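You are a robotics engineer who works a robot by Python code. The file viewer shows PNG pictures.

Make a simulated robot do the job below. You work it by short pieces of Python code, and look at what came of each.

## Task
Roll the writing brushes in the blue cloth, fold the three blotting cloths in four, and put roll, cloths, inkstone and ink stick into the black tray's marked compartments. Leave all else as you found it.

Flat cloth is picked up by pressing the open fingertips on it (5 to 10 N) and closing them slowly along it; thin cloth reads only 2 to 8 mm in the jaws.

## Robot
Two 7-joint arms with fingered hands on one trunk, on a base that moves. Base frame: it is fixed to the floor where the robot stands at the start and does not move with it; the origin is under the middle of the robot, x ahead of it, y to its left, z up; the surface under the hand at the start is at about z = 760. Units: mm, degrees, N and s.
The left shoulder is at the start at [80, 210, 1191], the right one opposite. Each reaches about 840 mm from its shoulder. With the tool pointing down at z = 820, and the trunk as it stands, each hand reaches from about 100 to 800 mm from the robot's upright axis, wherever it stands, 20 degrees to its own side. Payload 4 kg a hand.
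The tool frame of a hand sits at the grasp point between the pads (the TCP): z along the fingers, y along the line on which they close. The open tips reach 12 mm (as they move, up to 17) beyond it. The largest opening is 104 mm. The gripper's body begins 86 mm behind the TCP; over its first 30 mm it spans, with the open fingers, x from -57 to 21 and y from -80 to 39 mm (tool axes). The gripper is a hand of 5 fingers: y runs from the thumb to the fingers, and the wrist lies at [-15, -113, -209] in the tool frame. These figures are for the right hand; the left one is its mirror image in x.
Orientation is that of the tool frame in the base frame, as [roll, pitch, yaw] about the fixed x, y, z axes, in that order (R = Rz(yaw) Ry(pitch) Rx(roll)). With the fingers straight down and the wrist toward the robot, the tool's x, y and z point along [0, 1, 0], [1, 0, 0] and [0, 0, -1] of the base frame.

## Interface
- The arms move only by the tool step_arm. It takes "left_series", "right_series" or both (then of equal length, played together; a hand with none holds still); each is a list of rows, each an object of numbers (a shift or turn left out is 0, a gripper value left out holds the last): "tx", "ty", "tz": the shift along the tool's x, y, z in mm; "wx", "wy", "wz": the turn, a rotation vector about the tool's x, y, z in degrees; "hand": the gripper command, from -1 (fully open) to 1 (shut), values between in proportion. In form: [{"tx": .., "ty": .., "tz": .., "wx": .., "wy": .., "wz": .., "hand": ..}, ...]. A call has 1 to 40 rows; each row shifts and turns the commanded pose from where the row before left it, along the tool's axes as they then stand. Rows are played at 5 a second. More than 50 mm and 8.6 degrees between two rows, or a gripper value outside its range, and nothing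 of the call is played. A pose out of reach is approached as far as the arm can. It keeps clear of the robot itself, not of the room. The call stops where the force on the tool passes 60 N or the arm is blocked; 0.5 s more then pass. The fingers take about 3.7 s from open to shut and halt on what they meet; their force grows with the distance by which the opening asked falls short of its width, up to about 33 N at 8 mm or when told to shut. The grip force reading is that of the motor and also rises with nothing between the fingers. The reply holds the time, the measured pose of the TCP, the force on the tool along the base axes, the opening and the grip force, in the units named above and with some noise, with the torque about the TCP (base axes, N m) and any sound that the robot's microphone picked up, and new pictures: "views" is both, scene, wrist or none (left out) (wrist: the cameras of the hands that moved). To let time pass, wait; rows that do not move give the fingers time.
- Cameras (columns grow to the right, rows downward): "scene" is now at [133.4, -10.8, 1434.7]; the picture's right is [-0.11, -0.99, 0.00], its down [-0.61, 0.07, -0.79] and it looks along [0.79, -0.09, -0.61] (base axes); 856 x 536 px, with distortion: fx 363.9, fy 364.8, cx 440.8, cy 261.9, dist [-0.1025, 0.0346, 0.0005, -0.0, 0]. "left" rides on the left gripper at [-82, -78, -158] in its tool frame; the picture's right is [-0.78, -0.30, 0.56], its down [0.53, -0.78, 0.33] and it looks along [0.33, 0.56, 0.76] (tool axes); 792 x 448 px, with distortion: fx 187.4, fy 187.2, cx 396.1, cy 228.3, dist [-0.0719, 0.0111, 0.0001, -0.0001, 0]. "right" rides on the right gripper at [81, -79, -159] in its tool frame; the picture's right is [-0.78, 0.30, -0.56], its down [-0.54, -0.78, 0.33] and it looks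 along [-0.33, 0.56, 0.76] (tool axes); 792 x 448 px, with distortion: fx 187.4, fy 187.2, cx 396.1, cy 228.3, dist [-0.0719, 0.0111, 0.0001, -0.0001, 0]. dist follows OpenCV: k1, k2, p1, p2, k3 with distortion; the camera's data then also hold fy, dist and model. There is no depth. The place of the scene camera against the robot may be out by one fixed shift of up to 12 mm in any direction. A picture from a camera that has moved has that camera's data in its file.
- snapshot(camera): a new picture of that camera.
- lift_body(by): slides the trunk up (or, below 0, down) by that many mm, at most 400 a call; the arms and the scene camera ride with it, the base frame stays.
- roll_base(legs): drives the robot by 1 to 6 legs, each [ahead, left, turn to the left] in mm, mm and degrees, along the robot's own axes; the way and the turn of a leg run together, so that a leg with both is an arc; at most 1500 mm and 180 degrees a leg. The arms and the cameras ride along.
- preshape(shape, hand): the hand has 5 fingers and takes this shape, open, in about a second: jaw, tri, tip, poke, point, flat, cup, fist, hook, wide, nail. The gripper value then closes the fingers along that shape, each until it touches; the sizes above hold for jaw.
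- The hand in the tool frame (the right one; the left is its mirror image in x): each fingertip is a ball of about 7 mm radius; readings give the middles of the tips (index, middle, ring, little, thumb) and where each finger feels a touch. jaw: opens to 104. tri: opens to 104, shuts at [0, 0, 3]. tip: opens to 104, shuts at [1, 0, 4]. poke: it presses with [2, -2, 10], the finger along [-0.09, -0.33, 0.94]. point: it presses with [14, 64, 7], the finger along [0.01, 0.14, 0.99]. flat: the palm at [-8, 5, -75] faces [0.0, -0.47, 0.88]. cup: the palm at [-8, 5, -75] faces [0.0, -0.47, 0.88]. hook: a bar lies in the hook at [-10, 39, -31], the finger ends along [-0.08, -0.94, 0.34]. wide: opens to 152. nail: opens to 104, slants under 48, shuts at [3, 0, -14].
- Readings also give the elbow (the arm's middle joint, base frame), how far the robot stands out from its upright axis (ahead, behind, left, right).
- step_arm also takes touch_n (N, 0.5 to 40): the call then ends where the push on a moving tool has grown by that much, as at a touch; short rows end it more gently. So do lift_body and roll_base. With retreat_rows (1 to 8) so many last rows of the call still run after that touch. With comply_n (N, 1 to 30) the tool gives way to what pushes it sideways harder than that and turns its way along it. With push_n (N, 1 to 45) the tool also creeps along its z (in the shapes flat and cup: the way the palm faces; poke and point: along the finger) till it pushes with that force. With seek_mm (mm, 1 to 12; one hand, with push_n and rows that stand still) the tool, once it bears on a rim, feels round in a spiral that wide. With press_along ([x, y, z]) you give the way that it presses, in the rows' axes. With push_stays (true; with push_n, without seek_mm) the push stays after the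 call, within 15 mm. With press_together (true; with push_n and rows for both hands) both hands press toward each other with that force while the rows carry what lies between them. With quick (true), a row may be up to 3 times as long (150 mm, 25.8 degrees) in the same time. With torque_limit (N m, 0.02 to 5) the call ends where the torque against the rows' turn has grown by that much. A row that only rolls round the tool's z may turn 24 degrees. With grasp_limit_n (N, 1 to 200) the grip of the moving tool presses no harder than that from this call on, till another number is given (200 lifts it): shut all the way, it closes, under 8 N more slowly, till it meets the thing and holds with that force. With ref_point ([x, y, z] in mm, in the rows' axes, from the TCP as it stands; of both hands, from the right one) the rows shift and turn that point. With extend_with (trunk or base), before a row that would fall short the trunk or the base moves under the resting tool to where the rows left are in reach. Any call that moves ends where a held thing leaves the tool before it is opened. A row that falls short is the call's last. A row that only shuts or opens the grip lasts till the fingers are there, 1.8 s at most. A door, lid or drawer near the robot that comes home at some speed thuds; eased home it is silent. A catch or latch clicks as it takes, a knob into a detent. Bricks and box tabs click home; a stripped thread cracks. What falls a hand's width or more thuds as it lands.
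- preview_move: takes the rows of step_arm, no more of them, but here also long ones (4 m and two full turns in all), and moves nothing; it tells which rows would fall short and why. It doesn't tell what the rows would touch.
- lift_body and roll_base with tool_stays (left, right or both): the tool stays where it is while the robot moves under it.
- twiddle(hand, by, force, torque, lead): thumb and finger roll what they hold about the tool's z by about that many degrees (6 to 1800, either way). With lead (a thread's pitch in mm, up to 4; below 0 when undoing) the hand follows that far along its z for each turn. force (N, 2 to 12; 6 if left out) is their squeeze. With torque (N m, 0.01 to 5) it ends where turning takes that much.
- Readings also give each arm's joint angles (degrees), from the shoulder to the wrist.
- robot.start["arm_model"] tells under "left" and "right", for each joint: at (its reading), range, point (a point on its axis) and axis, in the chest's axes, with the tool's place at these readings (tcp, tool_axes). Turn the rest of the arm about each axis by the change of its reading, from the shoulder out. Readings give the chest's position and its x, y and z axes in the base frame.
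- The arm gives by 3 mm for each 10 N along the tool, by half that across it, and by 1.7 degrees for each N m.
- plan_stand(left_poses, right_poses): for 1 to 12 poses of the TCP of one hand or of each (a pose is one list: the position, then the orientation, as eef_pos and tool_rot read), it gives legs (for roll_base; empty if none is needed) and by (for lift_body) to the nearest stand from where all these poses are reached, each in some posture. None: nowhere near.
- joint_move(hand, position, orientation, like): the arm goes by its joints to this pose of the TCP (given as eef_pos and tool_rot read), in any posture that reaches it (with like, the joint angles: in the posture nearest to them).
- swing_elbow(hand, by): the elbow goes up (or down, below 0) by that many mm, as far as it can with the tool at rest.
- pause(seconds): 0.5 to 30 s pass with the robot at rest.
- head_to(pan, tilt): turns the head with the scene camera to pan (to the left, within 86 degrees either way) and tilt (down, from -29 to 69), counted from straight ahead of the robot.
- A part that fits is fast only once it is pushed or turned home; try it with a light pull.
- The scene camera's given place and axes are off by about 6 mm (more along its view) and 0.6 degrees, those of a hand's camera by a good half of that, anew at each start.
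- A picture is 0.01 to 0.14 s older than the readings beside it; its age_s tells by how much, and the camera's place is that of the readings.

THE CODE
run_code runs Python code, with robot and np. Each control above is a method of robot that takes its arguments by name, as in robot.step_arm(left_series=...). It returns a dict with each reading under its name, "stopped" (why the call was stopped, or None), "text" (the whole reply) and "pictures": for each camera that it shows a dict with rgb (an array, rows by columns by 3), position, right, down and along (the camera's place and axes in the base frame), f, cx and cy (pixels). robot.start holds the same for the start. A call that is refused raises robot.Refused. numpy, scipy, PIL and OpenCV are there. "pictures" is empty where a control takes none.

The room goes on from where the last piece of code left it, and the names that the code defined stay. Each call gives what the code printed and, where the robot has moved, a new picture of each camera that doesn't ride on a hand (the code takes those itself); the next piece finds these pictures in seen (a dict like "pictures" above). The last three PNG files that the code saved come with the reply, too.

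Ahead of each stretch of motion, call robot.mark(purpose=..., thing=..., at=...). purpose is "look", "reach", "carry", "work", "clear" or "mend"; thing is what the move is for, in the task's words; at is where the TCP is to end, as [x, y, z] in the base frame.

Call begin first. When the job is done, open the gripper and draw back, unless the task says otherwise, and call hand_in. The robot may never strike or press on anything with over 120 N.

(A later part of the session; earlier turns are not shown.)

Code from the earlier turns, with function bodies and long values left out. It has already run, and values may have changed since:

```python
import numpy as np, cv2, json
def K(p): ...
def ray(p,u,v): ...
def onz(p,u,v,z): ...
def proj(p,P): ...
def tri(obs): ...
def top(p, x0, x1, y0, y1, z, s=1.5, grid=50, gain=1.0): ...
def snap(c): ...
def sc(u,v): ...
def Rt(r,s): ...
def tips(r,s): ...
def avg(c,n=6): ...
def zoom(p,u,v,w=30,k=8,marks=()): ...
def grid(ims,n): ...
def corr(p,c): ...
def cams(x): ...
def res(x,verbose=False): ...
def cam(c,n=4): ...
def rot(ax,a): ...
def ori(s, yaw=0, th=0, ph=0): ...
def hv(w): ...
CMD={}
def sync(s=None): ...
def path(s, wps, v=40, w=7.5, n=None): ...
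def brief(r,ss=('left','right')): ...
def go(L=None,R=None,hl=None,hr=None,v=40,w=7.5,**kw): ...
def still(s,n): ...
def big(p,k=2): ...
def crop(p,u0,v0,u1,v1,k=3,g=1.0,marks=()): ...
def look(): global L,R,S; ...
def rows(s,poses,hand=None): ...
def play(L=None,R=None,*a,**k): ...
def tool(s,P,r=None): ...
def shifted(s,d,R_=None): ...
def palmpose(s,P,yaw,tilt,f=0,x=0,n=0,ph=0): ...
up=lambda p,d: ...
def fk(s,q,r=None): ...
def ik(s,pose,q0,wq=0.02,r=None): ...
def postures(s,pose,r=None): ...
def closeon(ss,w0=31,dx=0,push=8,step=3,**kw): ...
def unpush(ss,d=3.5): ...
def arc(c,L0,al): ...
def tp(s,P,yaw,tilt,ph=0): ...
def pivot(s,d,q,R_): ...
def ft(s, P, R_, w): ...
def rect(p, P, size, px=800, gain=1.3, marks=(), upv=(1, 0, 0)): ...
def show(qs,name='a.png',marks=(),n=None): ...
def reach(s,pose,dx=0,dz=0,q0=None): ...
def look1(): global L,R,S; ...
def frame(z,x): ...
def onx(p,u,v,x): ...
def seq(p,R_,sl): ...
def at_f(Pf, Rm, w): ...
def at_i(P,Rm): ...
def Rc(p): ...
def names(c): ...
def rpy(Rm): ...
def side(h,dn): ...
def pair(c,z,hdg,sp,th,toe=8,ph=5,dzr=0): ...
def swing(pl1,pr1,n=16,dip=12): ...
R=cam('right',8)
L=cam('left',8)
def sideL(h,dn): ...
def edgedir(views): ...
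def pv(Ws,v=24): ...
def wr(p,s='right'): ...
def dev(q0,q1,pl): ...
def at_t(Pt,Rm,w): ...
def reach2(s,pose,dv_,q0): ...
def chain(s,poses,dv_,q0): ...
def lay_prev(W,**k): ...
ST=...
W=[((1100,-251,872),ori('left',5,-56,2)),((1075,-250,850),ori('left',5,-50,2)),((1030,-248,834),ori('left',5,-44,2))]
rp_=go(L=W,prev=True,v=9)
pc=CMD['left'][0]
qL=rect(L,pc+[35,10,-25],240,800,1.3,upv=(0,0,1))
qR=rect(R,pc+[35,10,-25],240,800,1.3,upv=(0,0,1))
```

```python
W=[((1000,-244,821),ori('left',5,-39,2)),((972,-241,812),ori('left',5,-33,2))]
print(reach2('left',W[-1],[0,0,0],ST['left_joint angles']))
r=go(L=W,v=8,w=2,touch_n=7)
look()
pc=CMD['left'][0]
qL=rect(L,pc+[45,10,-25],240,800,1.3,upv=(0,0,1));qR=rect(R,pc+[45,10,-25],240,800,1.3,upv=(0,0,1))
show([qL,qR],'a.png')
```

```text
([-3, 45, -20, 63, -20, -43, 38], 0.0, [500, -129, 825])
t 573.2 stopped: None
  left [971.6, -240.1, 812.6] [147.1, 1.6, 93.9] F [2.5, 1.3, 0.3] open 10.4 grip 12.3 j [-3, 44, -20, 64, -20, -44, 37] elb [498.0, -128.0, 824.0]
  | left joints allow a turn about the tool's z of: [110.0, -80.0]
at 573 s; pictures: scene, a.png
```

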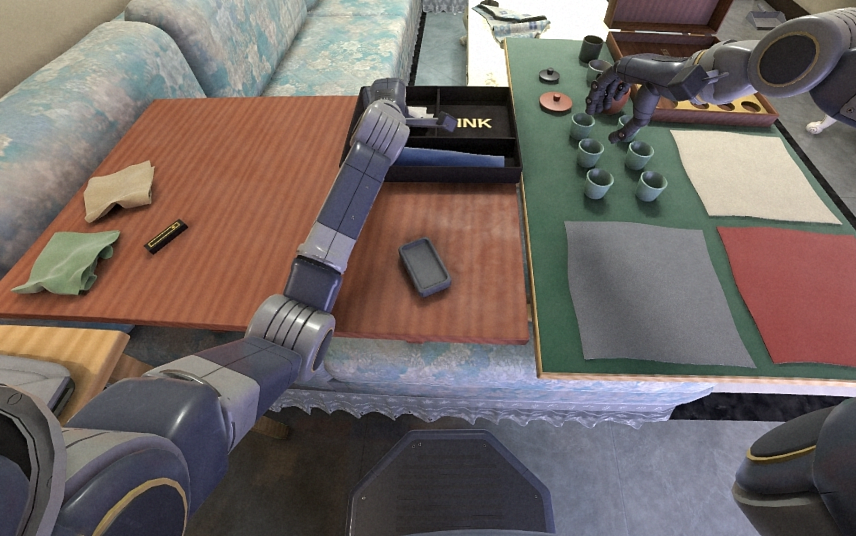

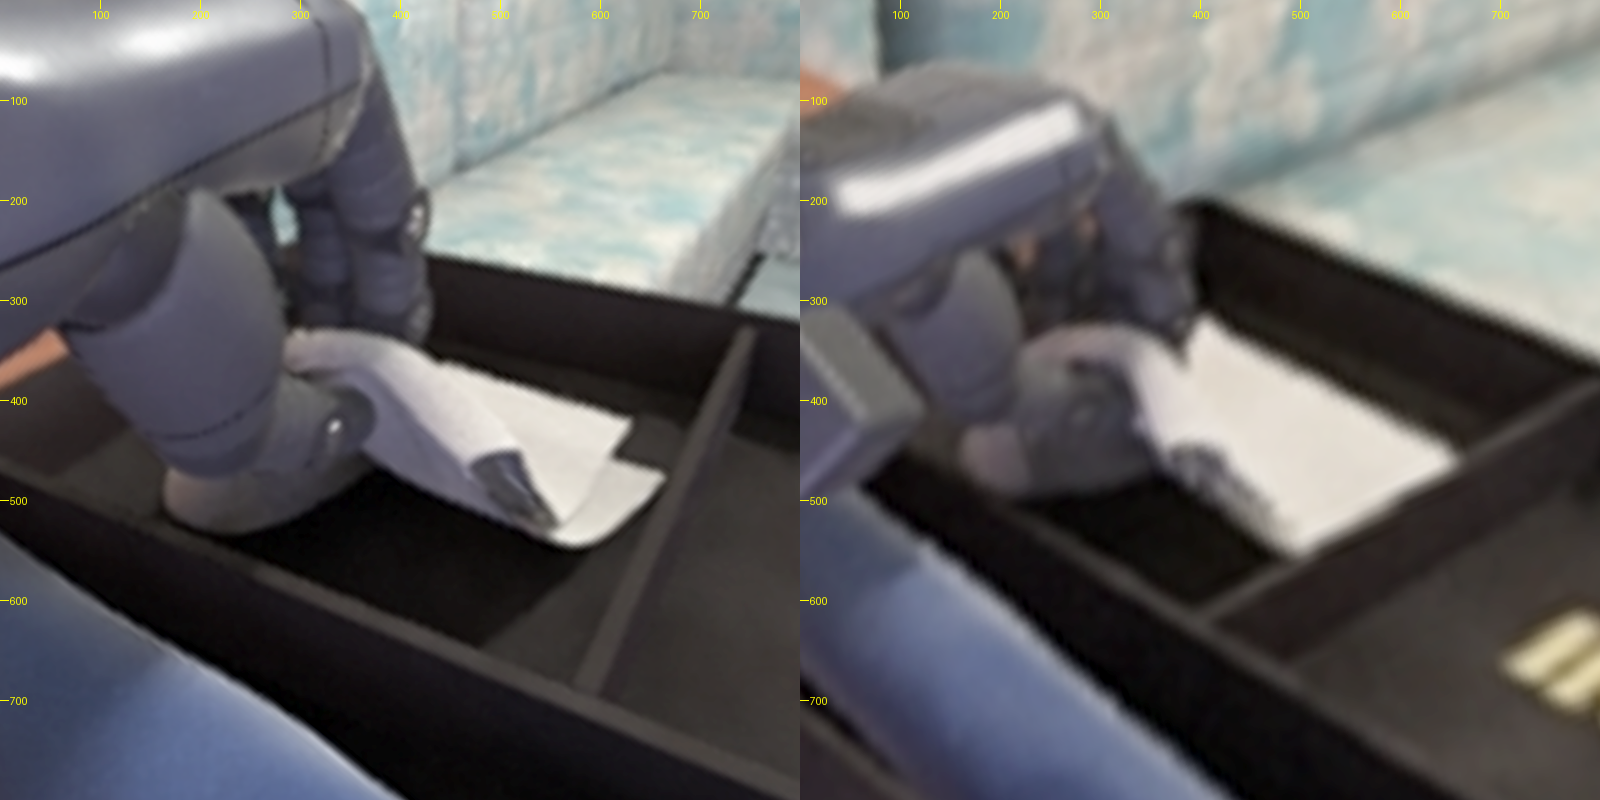

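```python
for zz_ in (768,775):
    print(zz_,'fr top',onz(qL,632,420,zz_).round(),'fr low',onz(qL,665,478,zz_).round(),'fl',onz(qR,405,315,zz_).round(),'far edge L',onz(qL,445,362,zz_).round(),'R',onz(qR,655,458,zz_).round())
print('tr',tri([(qL,500,452),(qR,395,447)]),'tl',tri([(qL,165,480),(qR,162,445)]))
print('div near',onz(qL,590,695,791).round(),onz(qL,200,550,791).round(),'div far',onz(qL,745,330,791).round())
print('floor', tri([(qL,650,398),(qR,560,445)]))
print(tips(ST,'left').round())
```

```text
768 fr top [1070. -291.  768.] fr low [1041. -307.  768.] fl [1086. -169.  768.] far edge L [1080. -218.  768.] R [1068. -289.  768.]
775 fr top [1058. -293.  775.] fr low [1030. -308.  775.] fl [1076. -178.  775.] far edge L [1067. -223.  775.] R [1059. -296.  775.]
tr (array([ 959.88521561, -283.4201913 ,  817.33996756]), [0.1, 0.1]) tl (array([ 960.10379615, -188.23691175,  778.85091096]), [0.6, 0.6])
div near [ 932. -313.  791.] [ 931. -226.  791.] div far [1107. -317.  791.]
floor (array([ 999.86067077, -305.63823346,  812.60067948]), [2.7, 2.7])
[[ 983. -245.  816.]
 [ 982. -229.  817.]
 [ 977. -212.  815.]
 [ 971. -197.  827.]
 [ 969. -241.  810.]]
at 573 s; pictures: none, as the robot has not moved
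```

```python
r=go(L=[((979,-240,803),ori('left',5,-23,2))],v=4,w=3,touch_n=6)
robot.mark(purpose='clear',thing='white blotting cloth',at=[940,-225,890])
p0=CMD['left'][0].copy();R_=CMD['left'][1]
ws=[hv(w) for w in [18,26,34,40,42,42,42,42]]
P_=[(p0+d_,R_) for d_ in np.array([[-1,0,1],[-3,0,3],[-6,0,5],[-10,0,9],[-14,0,18],[-19,2,34],[-25,6,56],[-32,12,80]])]
r=play(P_,None,ws)
look()
qL=rect(L,(1017,-232,770),240,800,1.3);qR=rect(R,(1017,-232,770),240,800,1.3,upv=(0,0,1))
show([qL,qR],'a.png')
top(L,900,1130,-350,-120,772,3.5,grid=20,gain=1.3).save('b.png')
```

```text
t 574.6 stopped: None
  left [978.9, -239.7, 803.1] [157.0, 1.7, 94.1] F [1.8, 0.5, 0.5] open 10.4 grip 12.4 j [-4, 52, -18, 57, -11, -51, 31] elb [524.0, -133.0, 850.0]
  | left joints allow a turn about the tool's z of: [80.0, -70.0]
t 576.8 stopped: None
  left [947.5, -227.7, 883.1] [156.9, 1.7, 94.2] F [1.7, 0.4, 0.4] open 41.6 grip 0.0 j [-2, 53, -17, 71, -7, -66, 24] elb [531.0, -128.0, 857.0]
  | left joints allow a turn about the tool's z of: [100.0, -90.0]
at 577 s; pictures: scene, a.png, b.png
```

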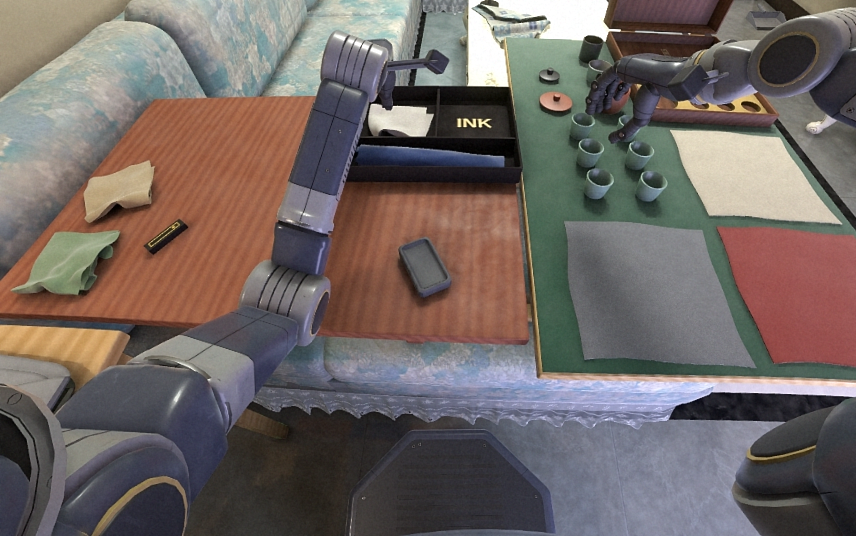

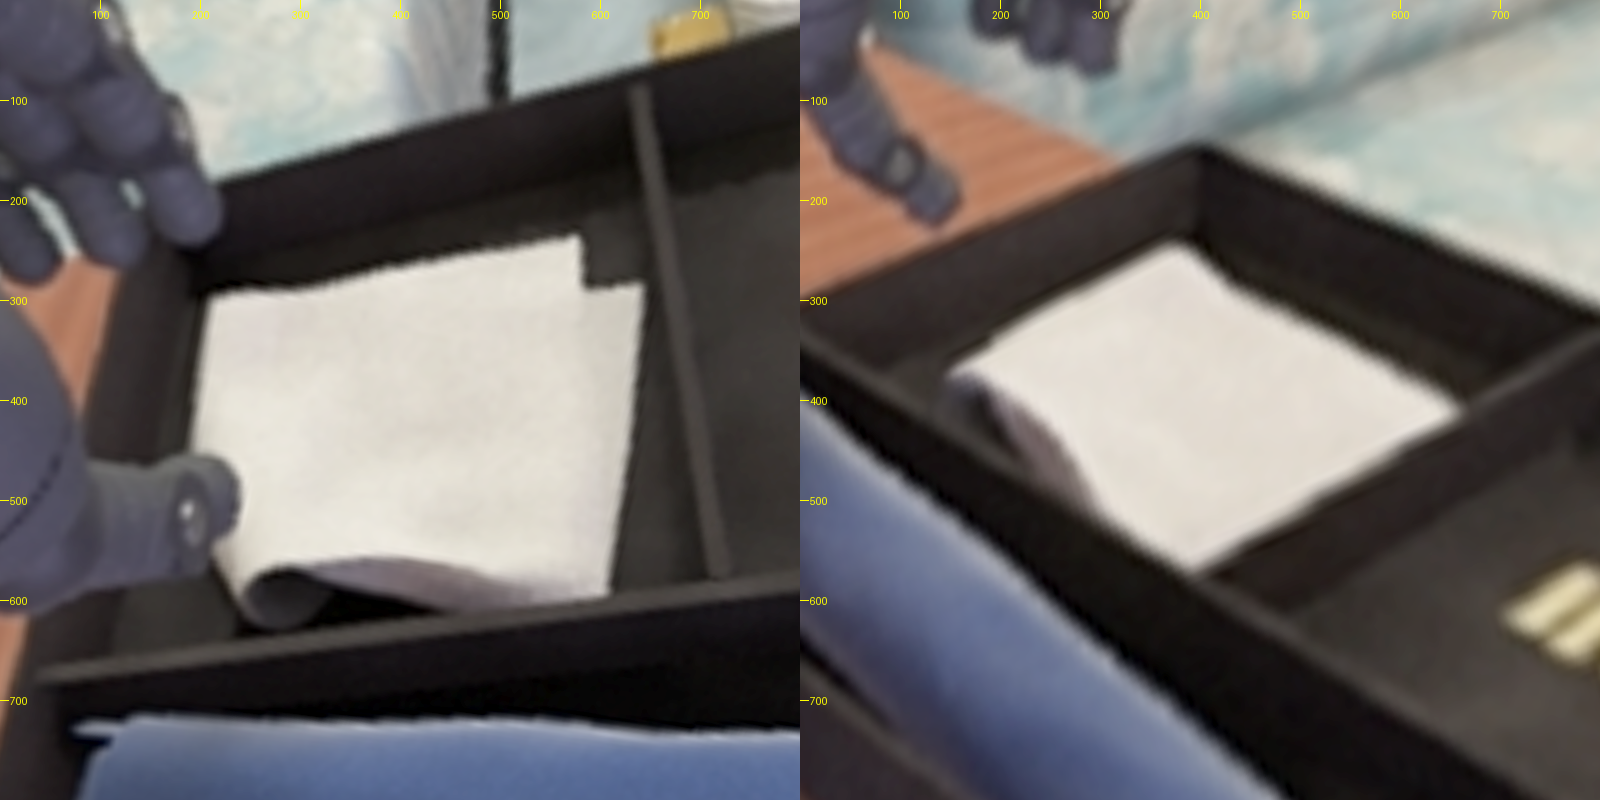

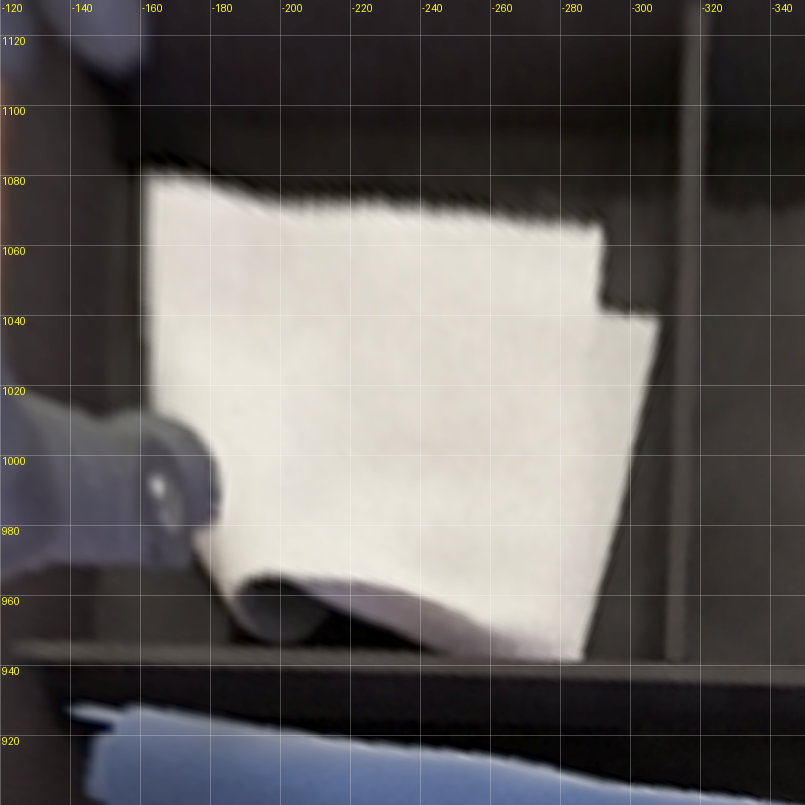

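```python
L=cam('left',10);S=cam('scene',10);R=cam('right',10)
Pa=(965,-210,778)
qL=rect(L,Pa,110,600,1.6,upv=(0,0,1));qR=rect(R,Pa,110,600,1.6,upv=(0,0,1));qS=rect(S,Pa,110,600,1.6,upv=(0,0,1))
show([qL,qR,qS],'a.png')
print(L['position'],R['position'],S['position'])
```

```text
[ 820.35279902 -315.49523056 1005.27573095] [ 665.52473412 -563.44662929 1062.96882758] [ 330.38917942 -324.75054035 1257.89103763]
at 577 s; pictures: a.png
```

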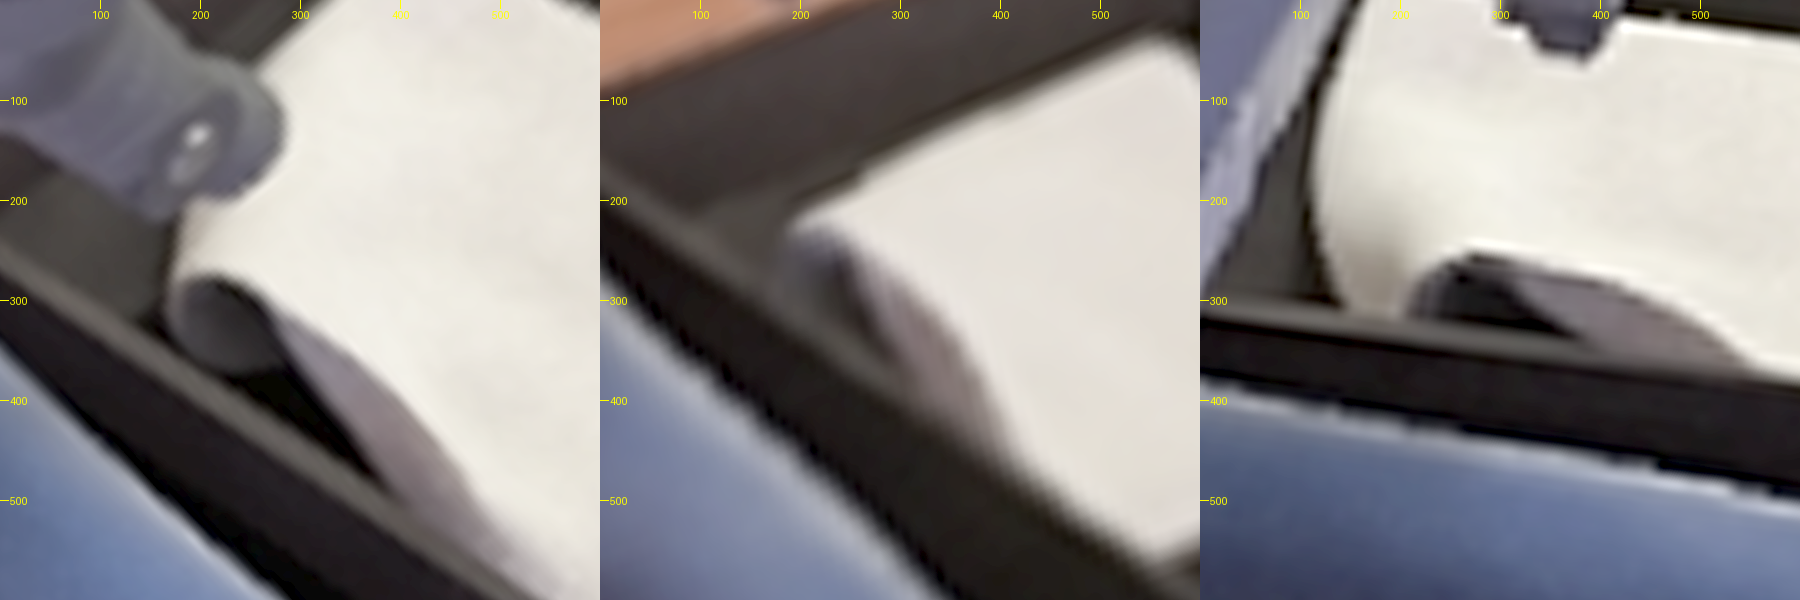

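```python
print(tri([(qL,215,272),(qR,222,228),(qS,270,258)]))
print(tri([(qL,272,315),(qR,250,255),(qS,305,270)]))
print(tri([(qL,170,320),(qR,178,265),(qS,205,310)]))
print(tri([(qL,420,420),(qR,350,345),(qS,440,295)]))
for zz_ in (765,768): print(onz(qL,225,372,zz_).round(),onz(qL,280,360,zz_).round(),onz(qL,165,325,zz_).round())
print('divider', onz(qL,200,395,791).round(),onz(qS,300,325,791).round(),onz(qR,200,365,791).round())
Pf=(1060,-290,772)
qL2=rect(L,Pf,110,600,1.0,upv=(0,0,1));qS2=rect(S,Pf,110,600,1.0,upv=(0,0,1));qR2=rect(R,Pf,110,600,1.0,upv=(0,0,1))
show([qL2,qR2,qS2],'a.png')
```

```text
(array([ 948.66489257, -206.60850396,  798.58586544]), [2.0, 1.1, 1.0])
(array([ 949.28091578, -214.91623859,  795.63479963]), [1.4, 0.1, 1.4])
(array([ 944.66194887, -197.68274564,  787.3039619 ]), [2.3, 1.6, 1.7])
(array([ 949.73662279, -242.01968929,  790.8086607 ]), [4.4, 0.8, 4.8])
[ 951. -203.  765.] [ 959. -210.  765.] [ 953. -187.  765.]
[ 949. -204.  768.] [ 958. -211.  768.] [ 951. -188.  768.]
divider [ 931. -215.  791.] [ 940. -215.  791.] [ 925. -231.  791.]
at 577 s; pictures: a.png
```

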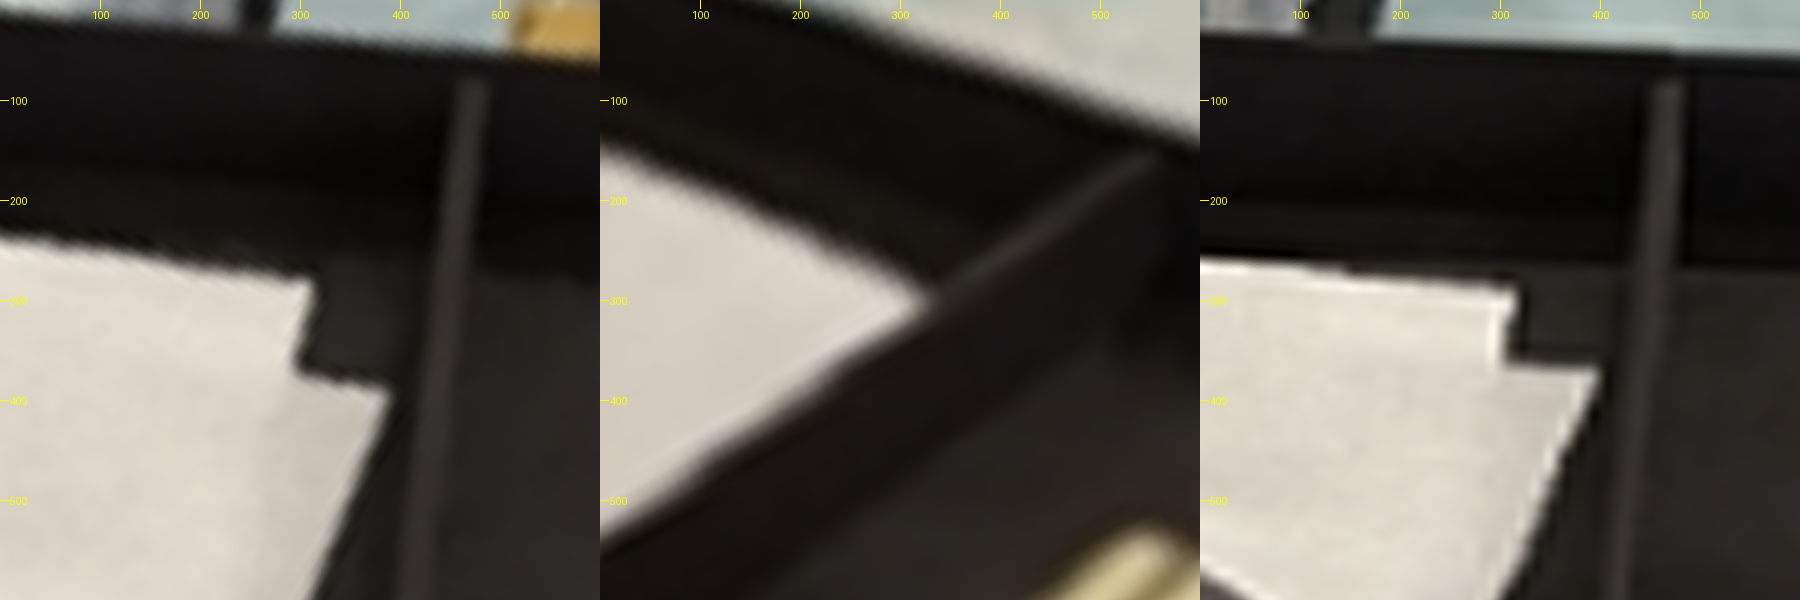

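```python
ims=[]
for zz_ in (791,796):
    ims+= [top(c_,905,995,-270,-160,zz_,5.5,grid=10,gain=2.0) for c_ in (S,L,R)]
grid(ims,3).save('a.png')
```

```text
at 577 s; pictures: a.png
```

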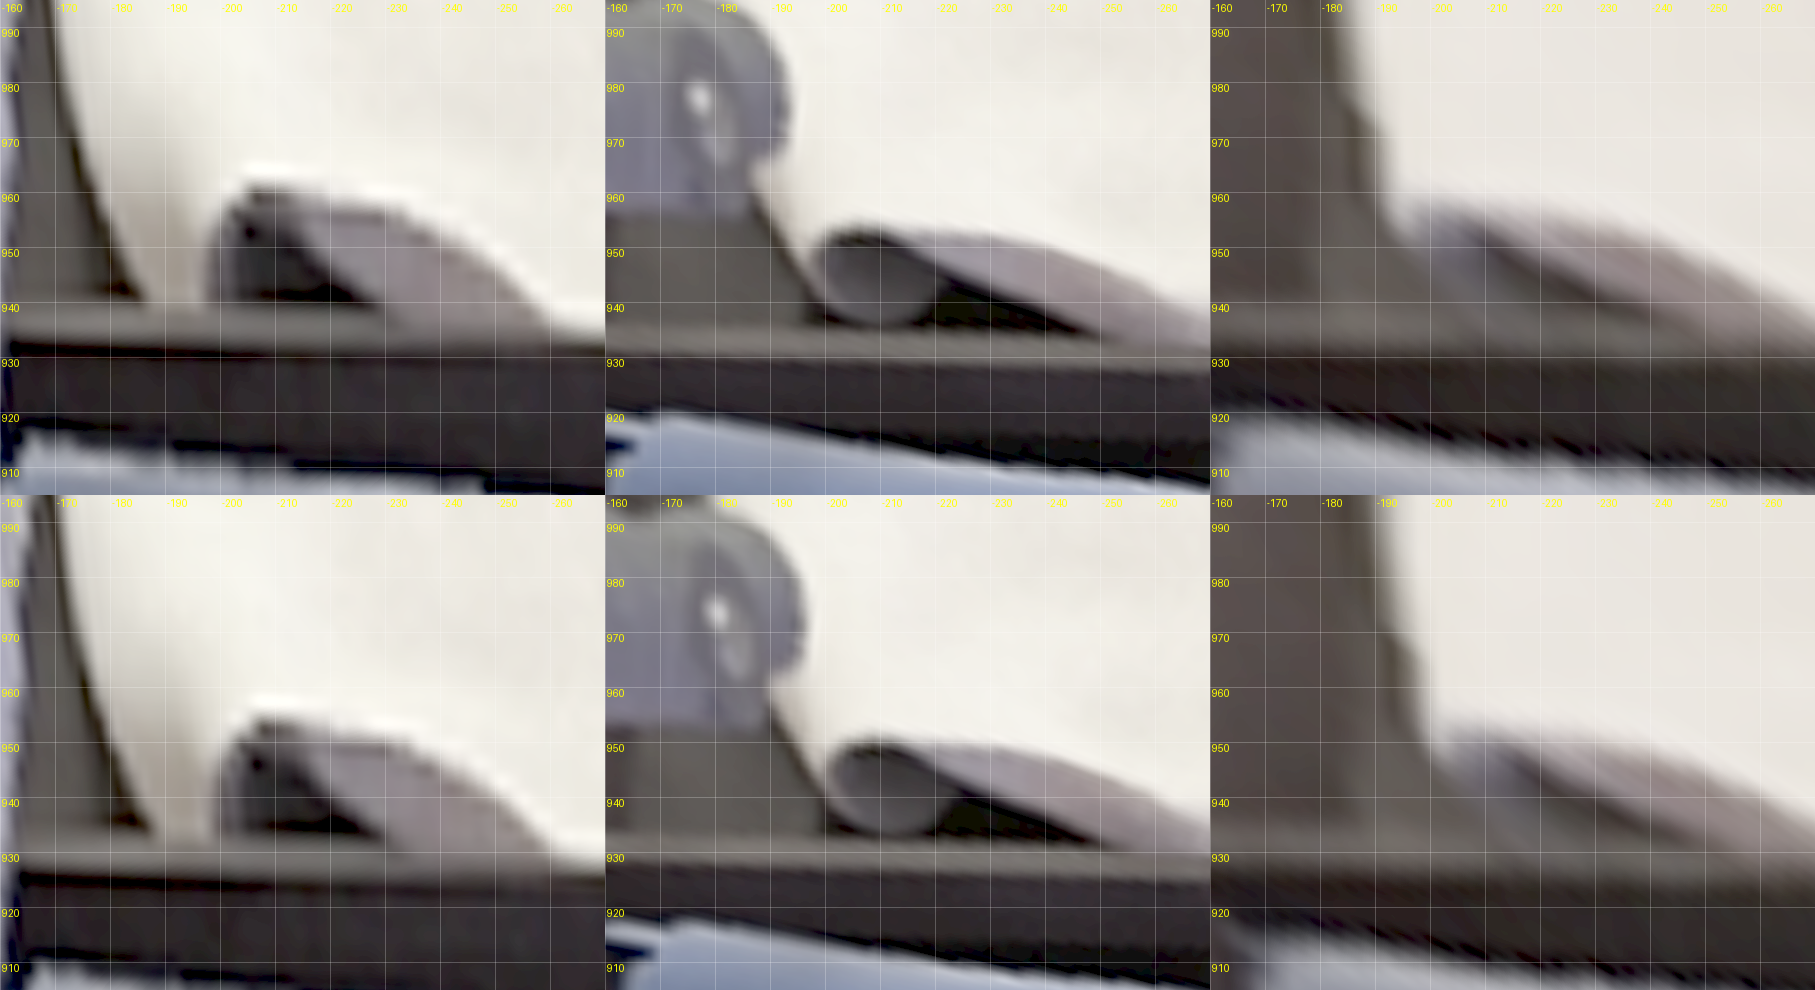

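```python
robot.mark(purpose='mend',thing='curled corner of the white blotting cloth',at=[1005,-197,800])
Rt_=ori('left',12,-22,0)
tp_=lambda P,R_=Rt_,w=90:(at_t(P,R_,w),R_)
W=[tp_((928,-213,835)),tp_((936,-211,805))]
go(L=W,prev=True,v=12)
r=go(L=W,hl=hv(90),v=10,w=3)
print(tips(r,'left').round(1))
def peek(Pa=(955,-205,785),size=120,g=1.6):
    global qL,qR,qS
    look();qL=rect(L,Pa,size,600,g,upv=(0,0,1));qR=rect(R,Pa,size,600,g,upv=(0,0,1));qS=rect(S,Pa,size,600,g,upv=(0,0,1))
    show([qL,qR,qS],'a.png')
peek()
```

```text
every row is in reach
left fingertips at the last pose, as now bent (base frame): [[1011.0, -201.0, 833.0], [1007.0, -184.0, 833.0], [1003.0, -168.0, 836.0], [997.0, -154.0, 849.0], [958.0, -206.0, 813.0]]
t 579.3 stopped: None
  left [982.7, -200.1, 826.8] [157.9, -0.2, 102.0] F [2.0, 0.7, 1.0] open 89.4 grip 0.0 j [-3, 55, -17, 56, -16, -58, 34] elb [535.0, -132.0, 863.0]
  | left joints allow a turn about the tool's z of: [90.0, -60.0]
[[1032.1 -195.8  843. ]
 [1028.2 -178.9  843.3]
 [1024.4 -162.5  846.4]
 [1013.6 -149.9  862.1]
 [ 935.3 -210.   803.7]]
at 579 s; pictures: scene, a.png
```

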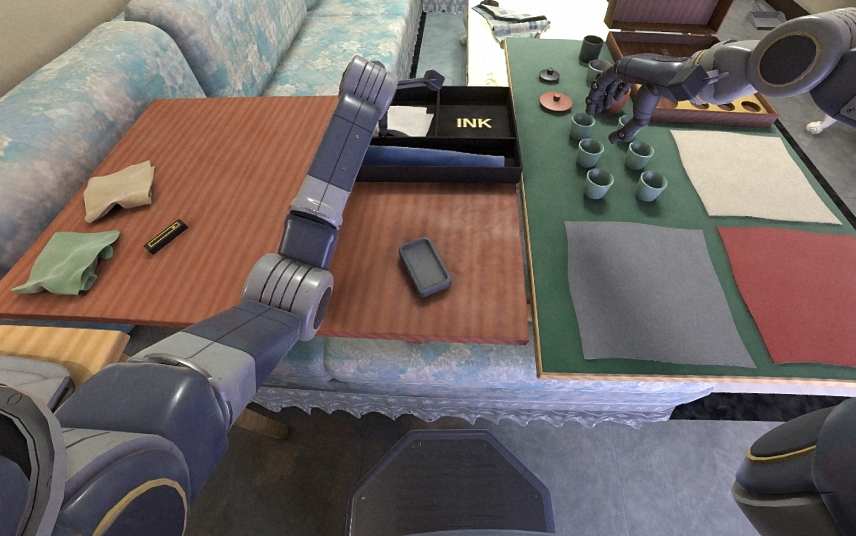

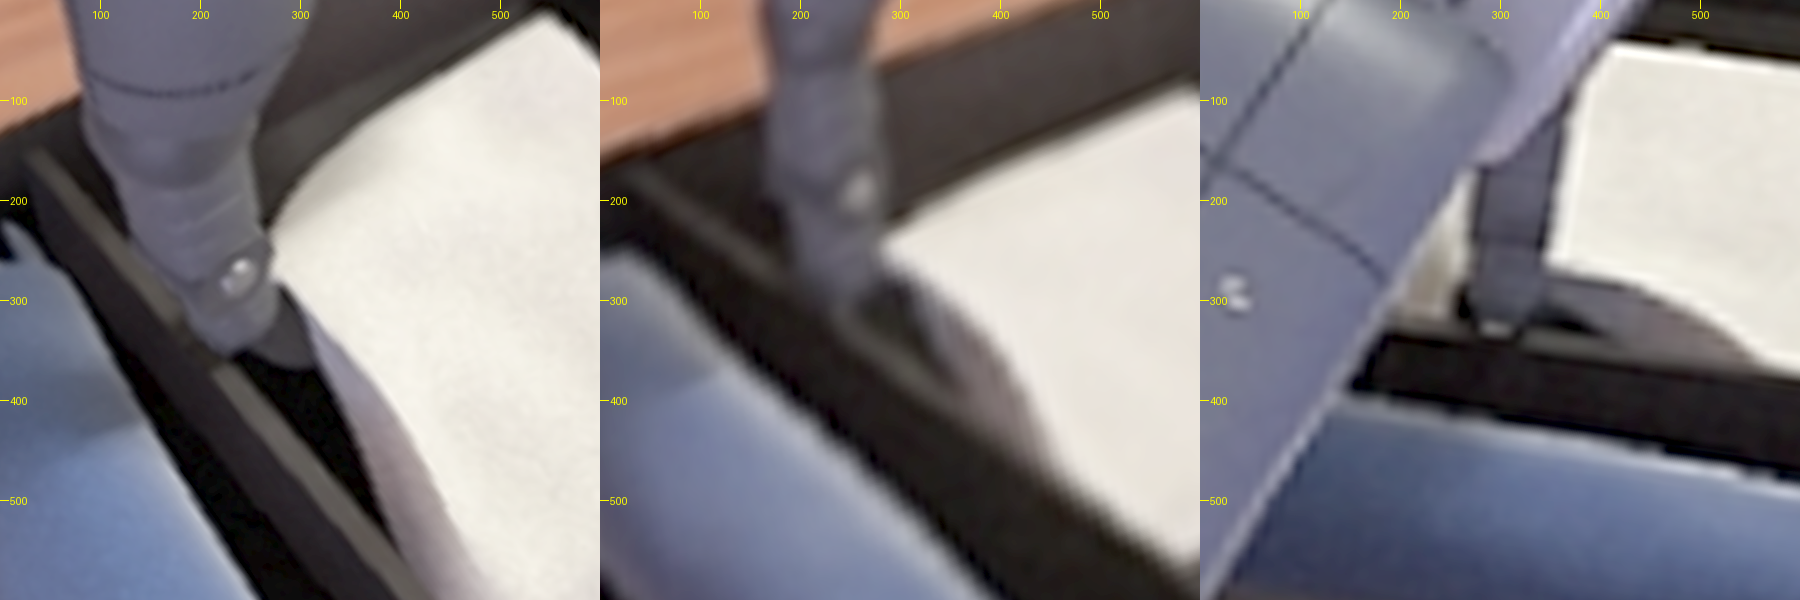

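```python
off_=np.array([0.7,-1,1.3])
W=[tp_(np.array(P_)+off_) for P_ in [(942,-211,803),(945,-211,800),(944,-211,794),(945,-210,787)]]
r=go(L=W,v=3.5,w=3,touch_n=5)
print(tips(r,'left').round(1))
peek()
```

```text
t 581.5 stopped: None
  left [992.1, -199.8, 810.5] [157.9, -0.2, 102.0] F [2.4, -0.2, 0.7] open 89.4 grip 0.1 j [-4, 55, -17, 52, -17, -54, 36] elb [537.0, -133.0, 865.0]
  | left joints allow a turn about the tool's z of: [80.0, -50.0]
[[1041.5 -195.5  826.7]
 [1037.6 -178.6  827. ]
 [1033.8 -162.2  830.1]
 [1023.  -149.6  845.8]
 [ 944.7 -209.7  787.4]]
at 582 s; pictures: scene, a.png
```

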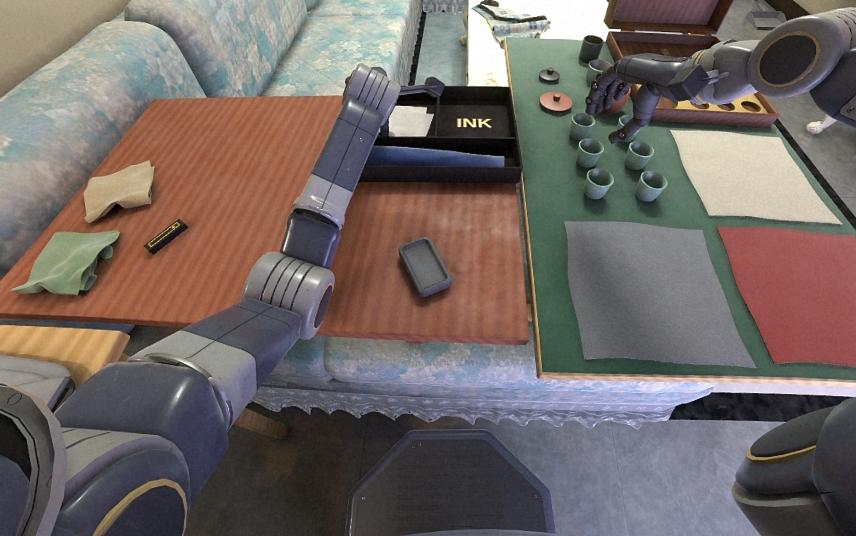

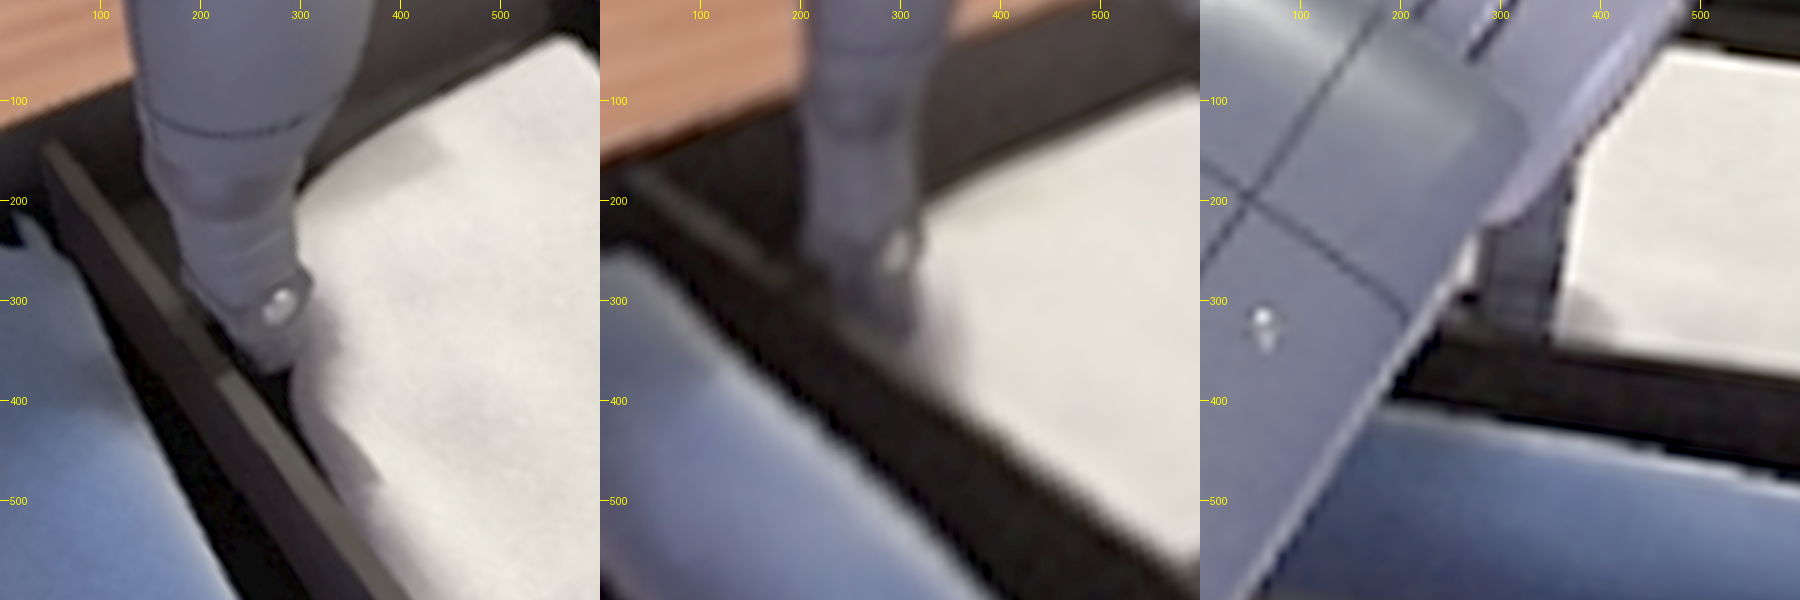

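```python
W=[tp_(np.array(P_)+off_) for P_ in [(957,-211,786),(958,-211,788)]]
r=go(L=W,v=3.5,w=3,touch_n=5)
W=[tp_(np.array(P_)+off_) for P_ in [(945,-211,786),(945,-211,780)]]
r=go(L=W,v=5,w=3,touch_n=5)
print(tips(r,'left').round(1))
peek()
```

```text
t 583.0 stopped: None
  left [1005.2, -201.1, 811.1] [157.9, -0.2, 102.0] F [1.3, 0.4, 0.7] open 89.4 grip 0.2 j [-4, 58, -17, 47, -17, -52, 36] elb [545.0, -136.0, 876.0]
  | left joints allow a turn about the tool's z of: [80.0, -50.0]
t 584.4 stopped: None
  left [992.6, -201.1, 803.5] [157.9, -0.2, 102.1] F [2.8, 0.6, 0.7] open 89.4 grip 0.0 j [-4, 55, -17, 51, -18, -53, 36] elb [536.0, -134.0, 863.0]
  | left joints allow a turn about the tool's z of: [80.0, -50.0]
[[1042.  -196.7  819.7]
 [1038.  -179.9  820. ]
 [1034.2 -163.4  823.1]
 [1023.4 -150.8  838.8]
 [ 945.2 -211.1  780.4]]
at 584 s; pictures: scene, a.png
```

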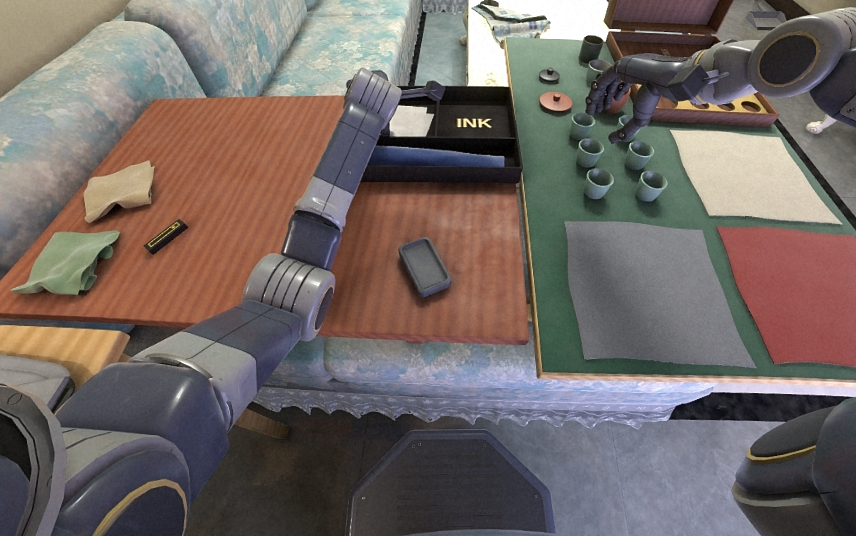

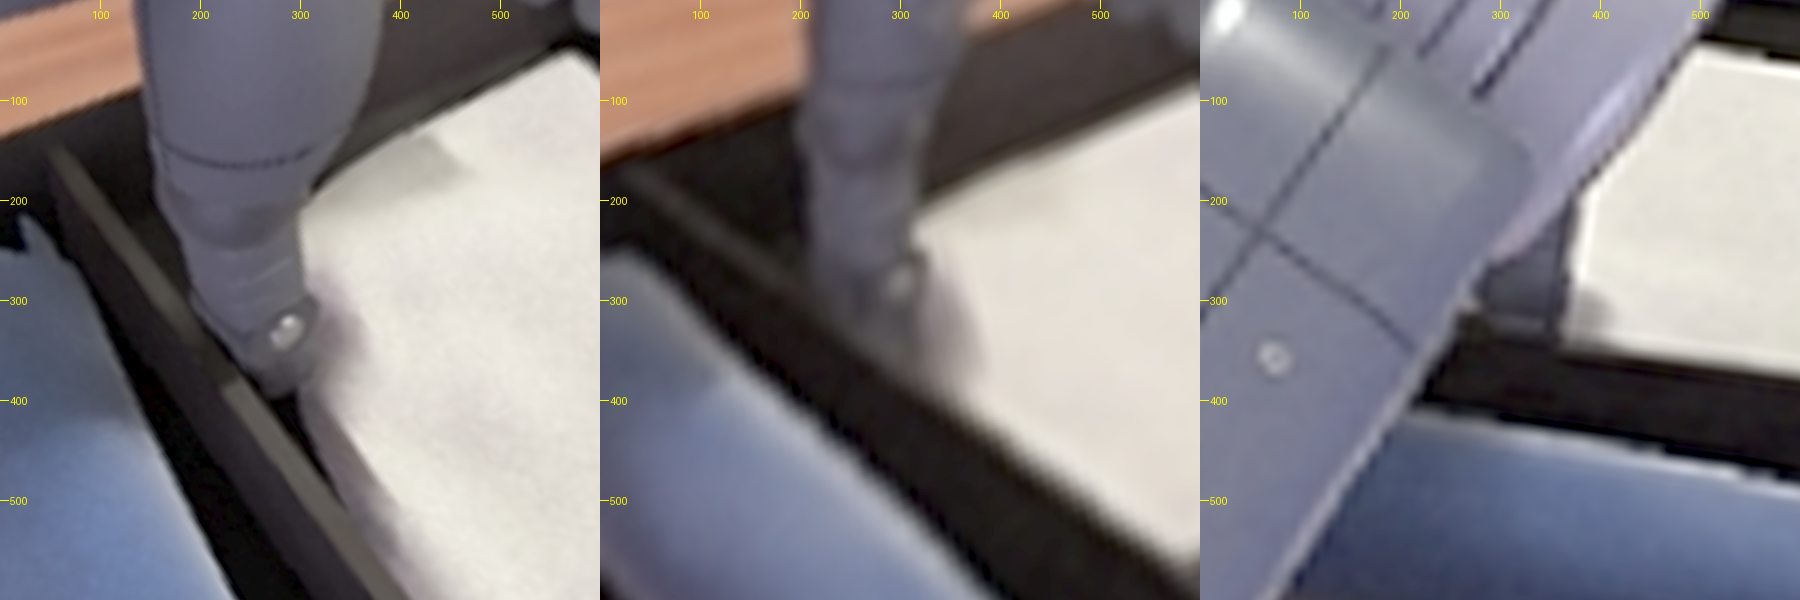

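```python
W=[tp_(np.array(P_)+off_) for P_ in [(943.5,-211,790),(941,-212,803),(937,-213,808)]]
r=go(L=W,v=7,w=3)
print(tips(r,'left').round(1))
peek()
ims=[]
for zz_ in (780,796):
    ims+= [top(c_,915,1005,-280,-160,zz_,5,grid=10,gain=2.0) for c_ in (S,L,R)]
grid(ims,3).save('b.png')
```

```text
t 586.1 stopped: None
  left [984.3, -203.7, 831.1] [157.9, -0.2, 102.0] F [2.2, 0.0, -0.1] open 89.4 grip 0.1 j [-4, 56, -17, 56, -16, -58, 34] elb [538.0, -135.0, 866.0]
  | left joints allow a turn about the tool's z of: [90.0, -60.0]
[[1033.7 -199.4  847.3]
 [1029.8 -182.5  847.6]
 [1026.  -166.1  850.7]
 [1015.2 -153.5  866.4]
 [ 936.9 -213.6  808. ]]
at 586 s; pictures: scene, a.png, b.png
```

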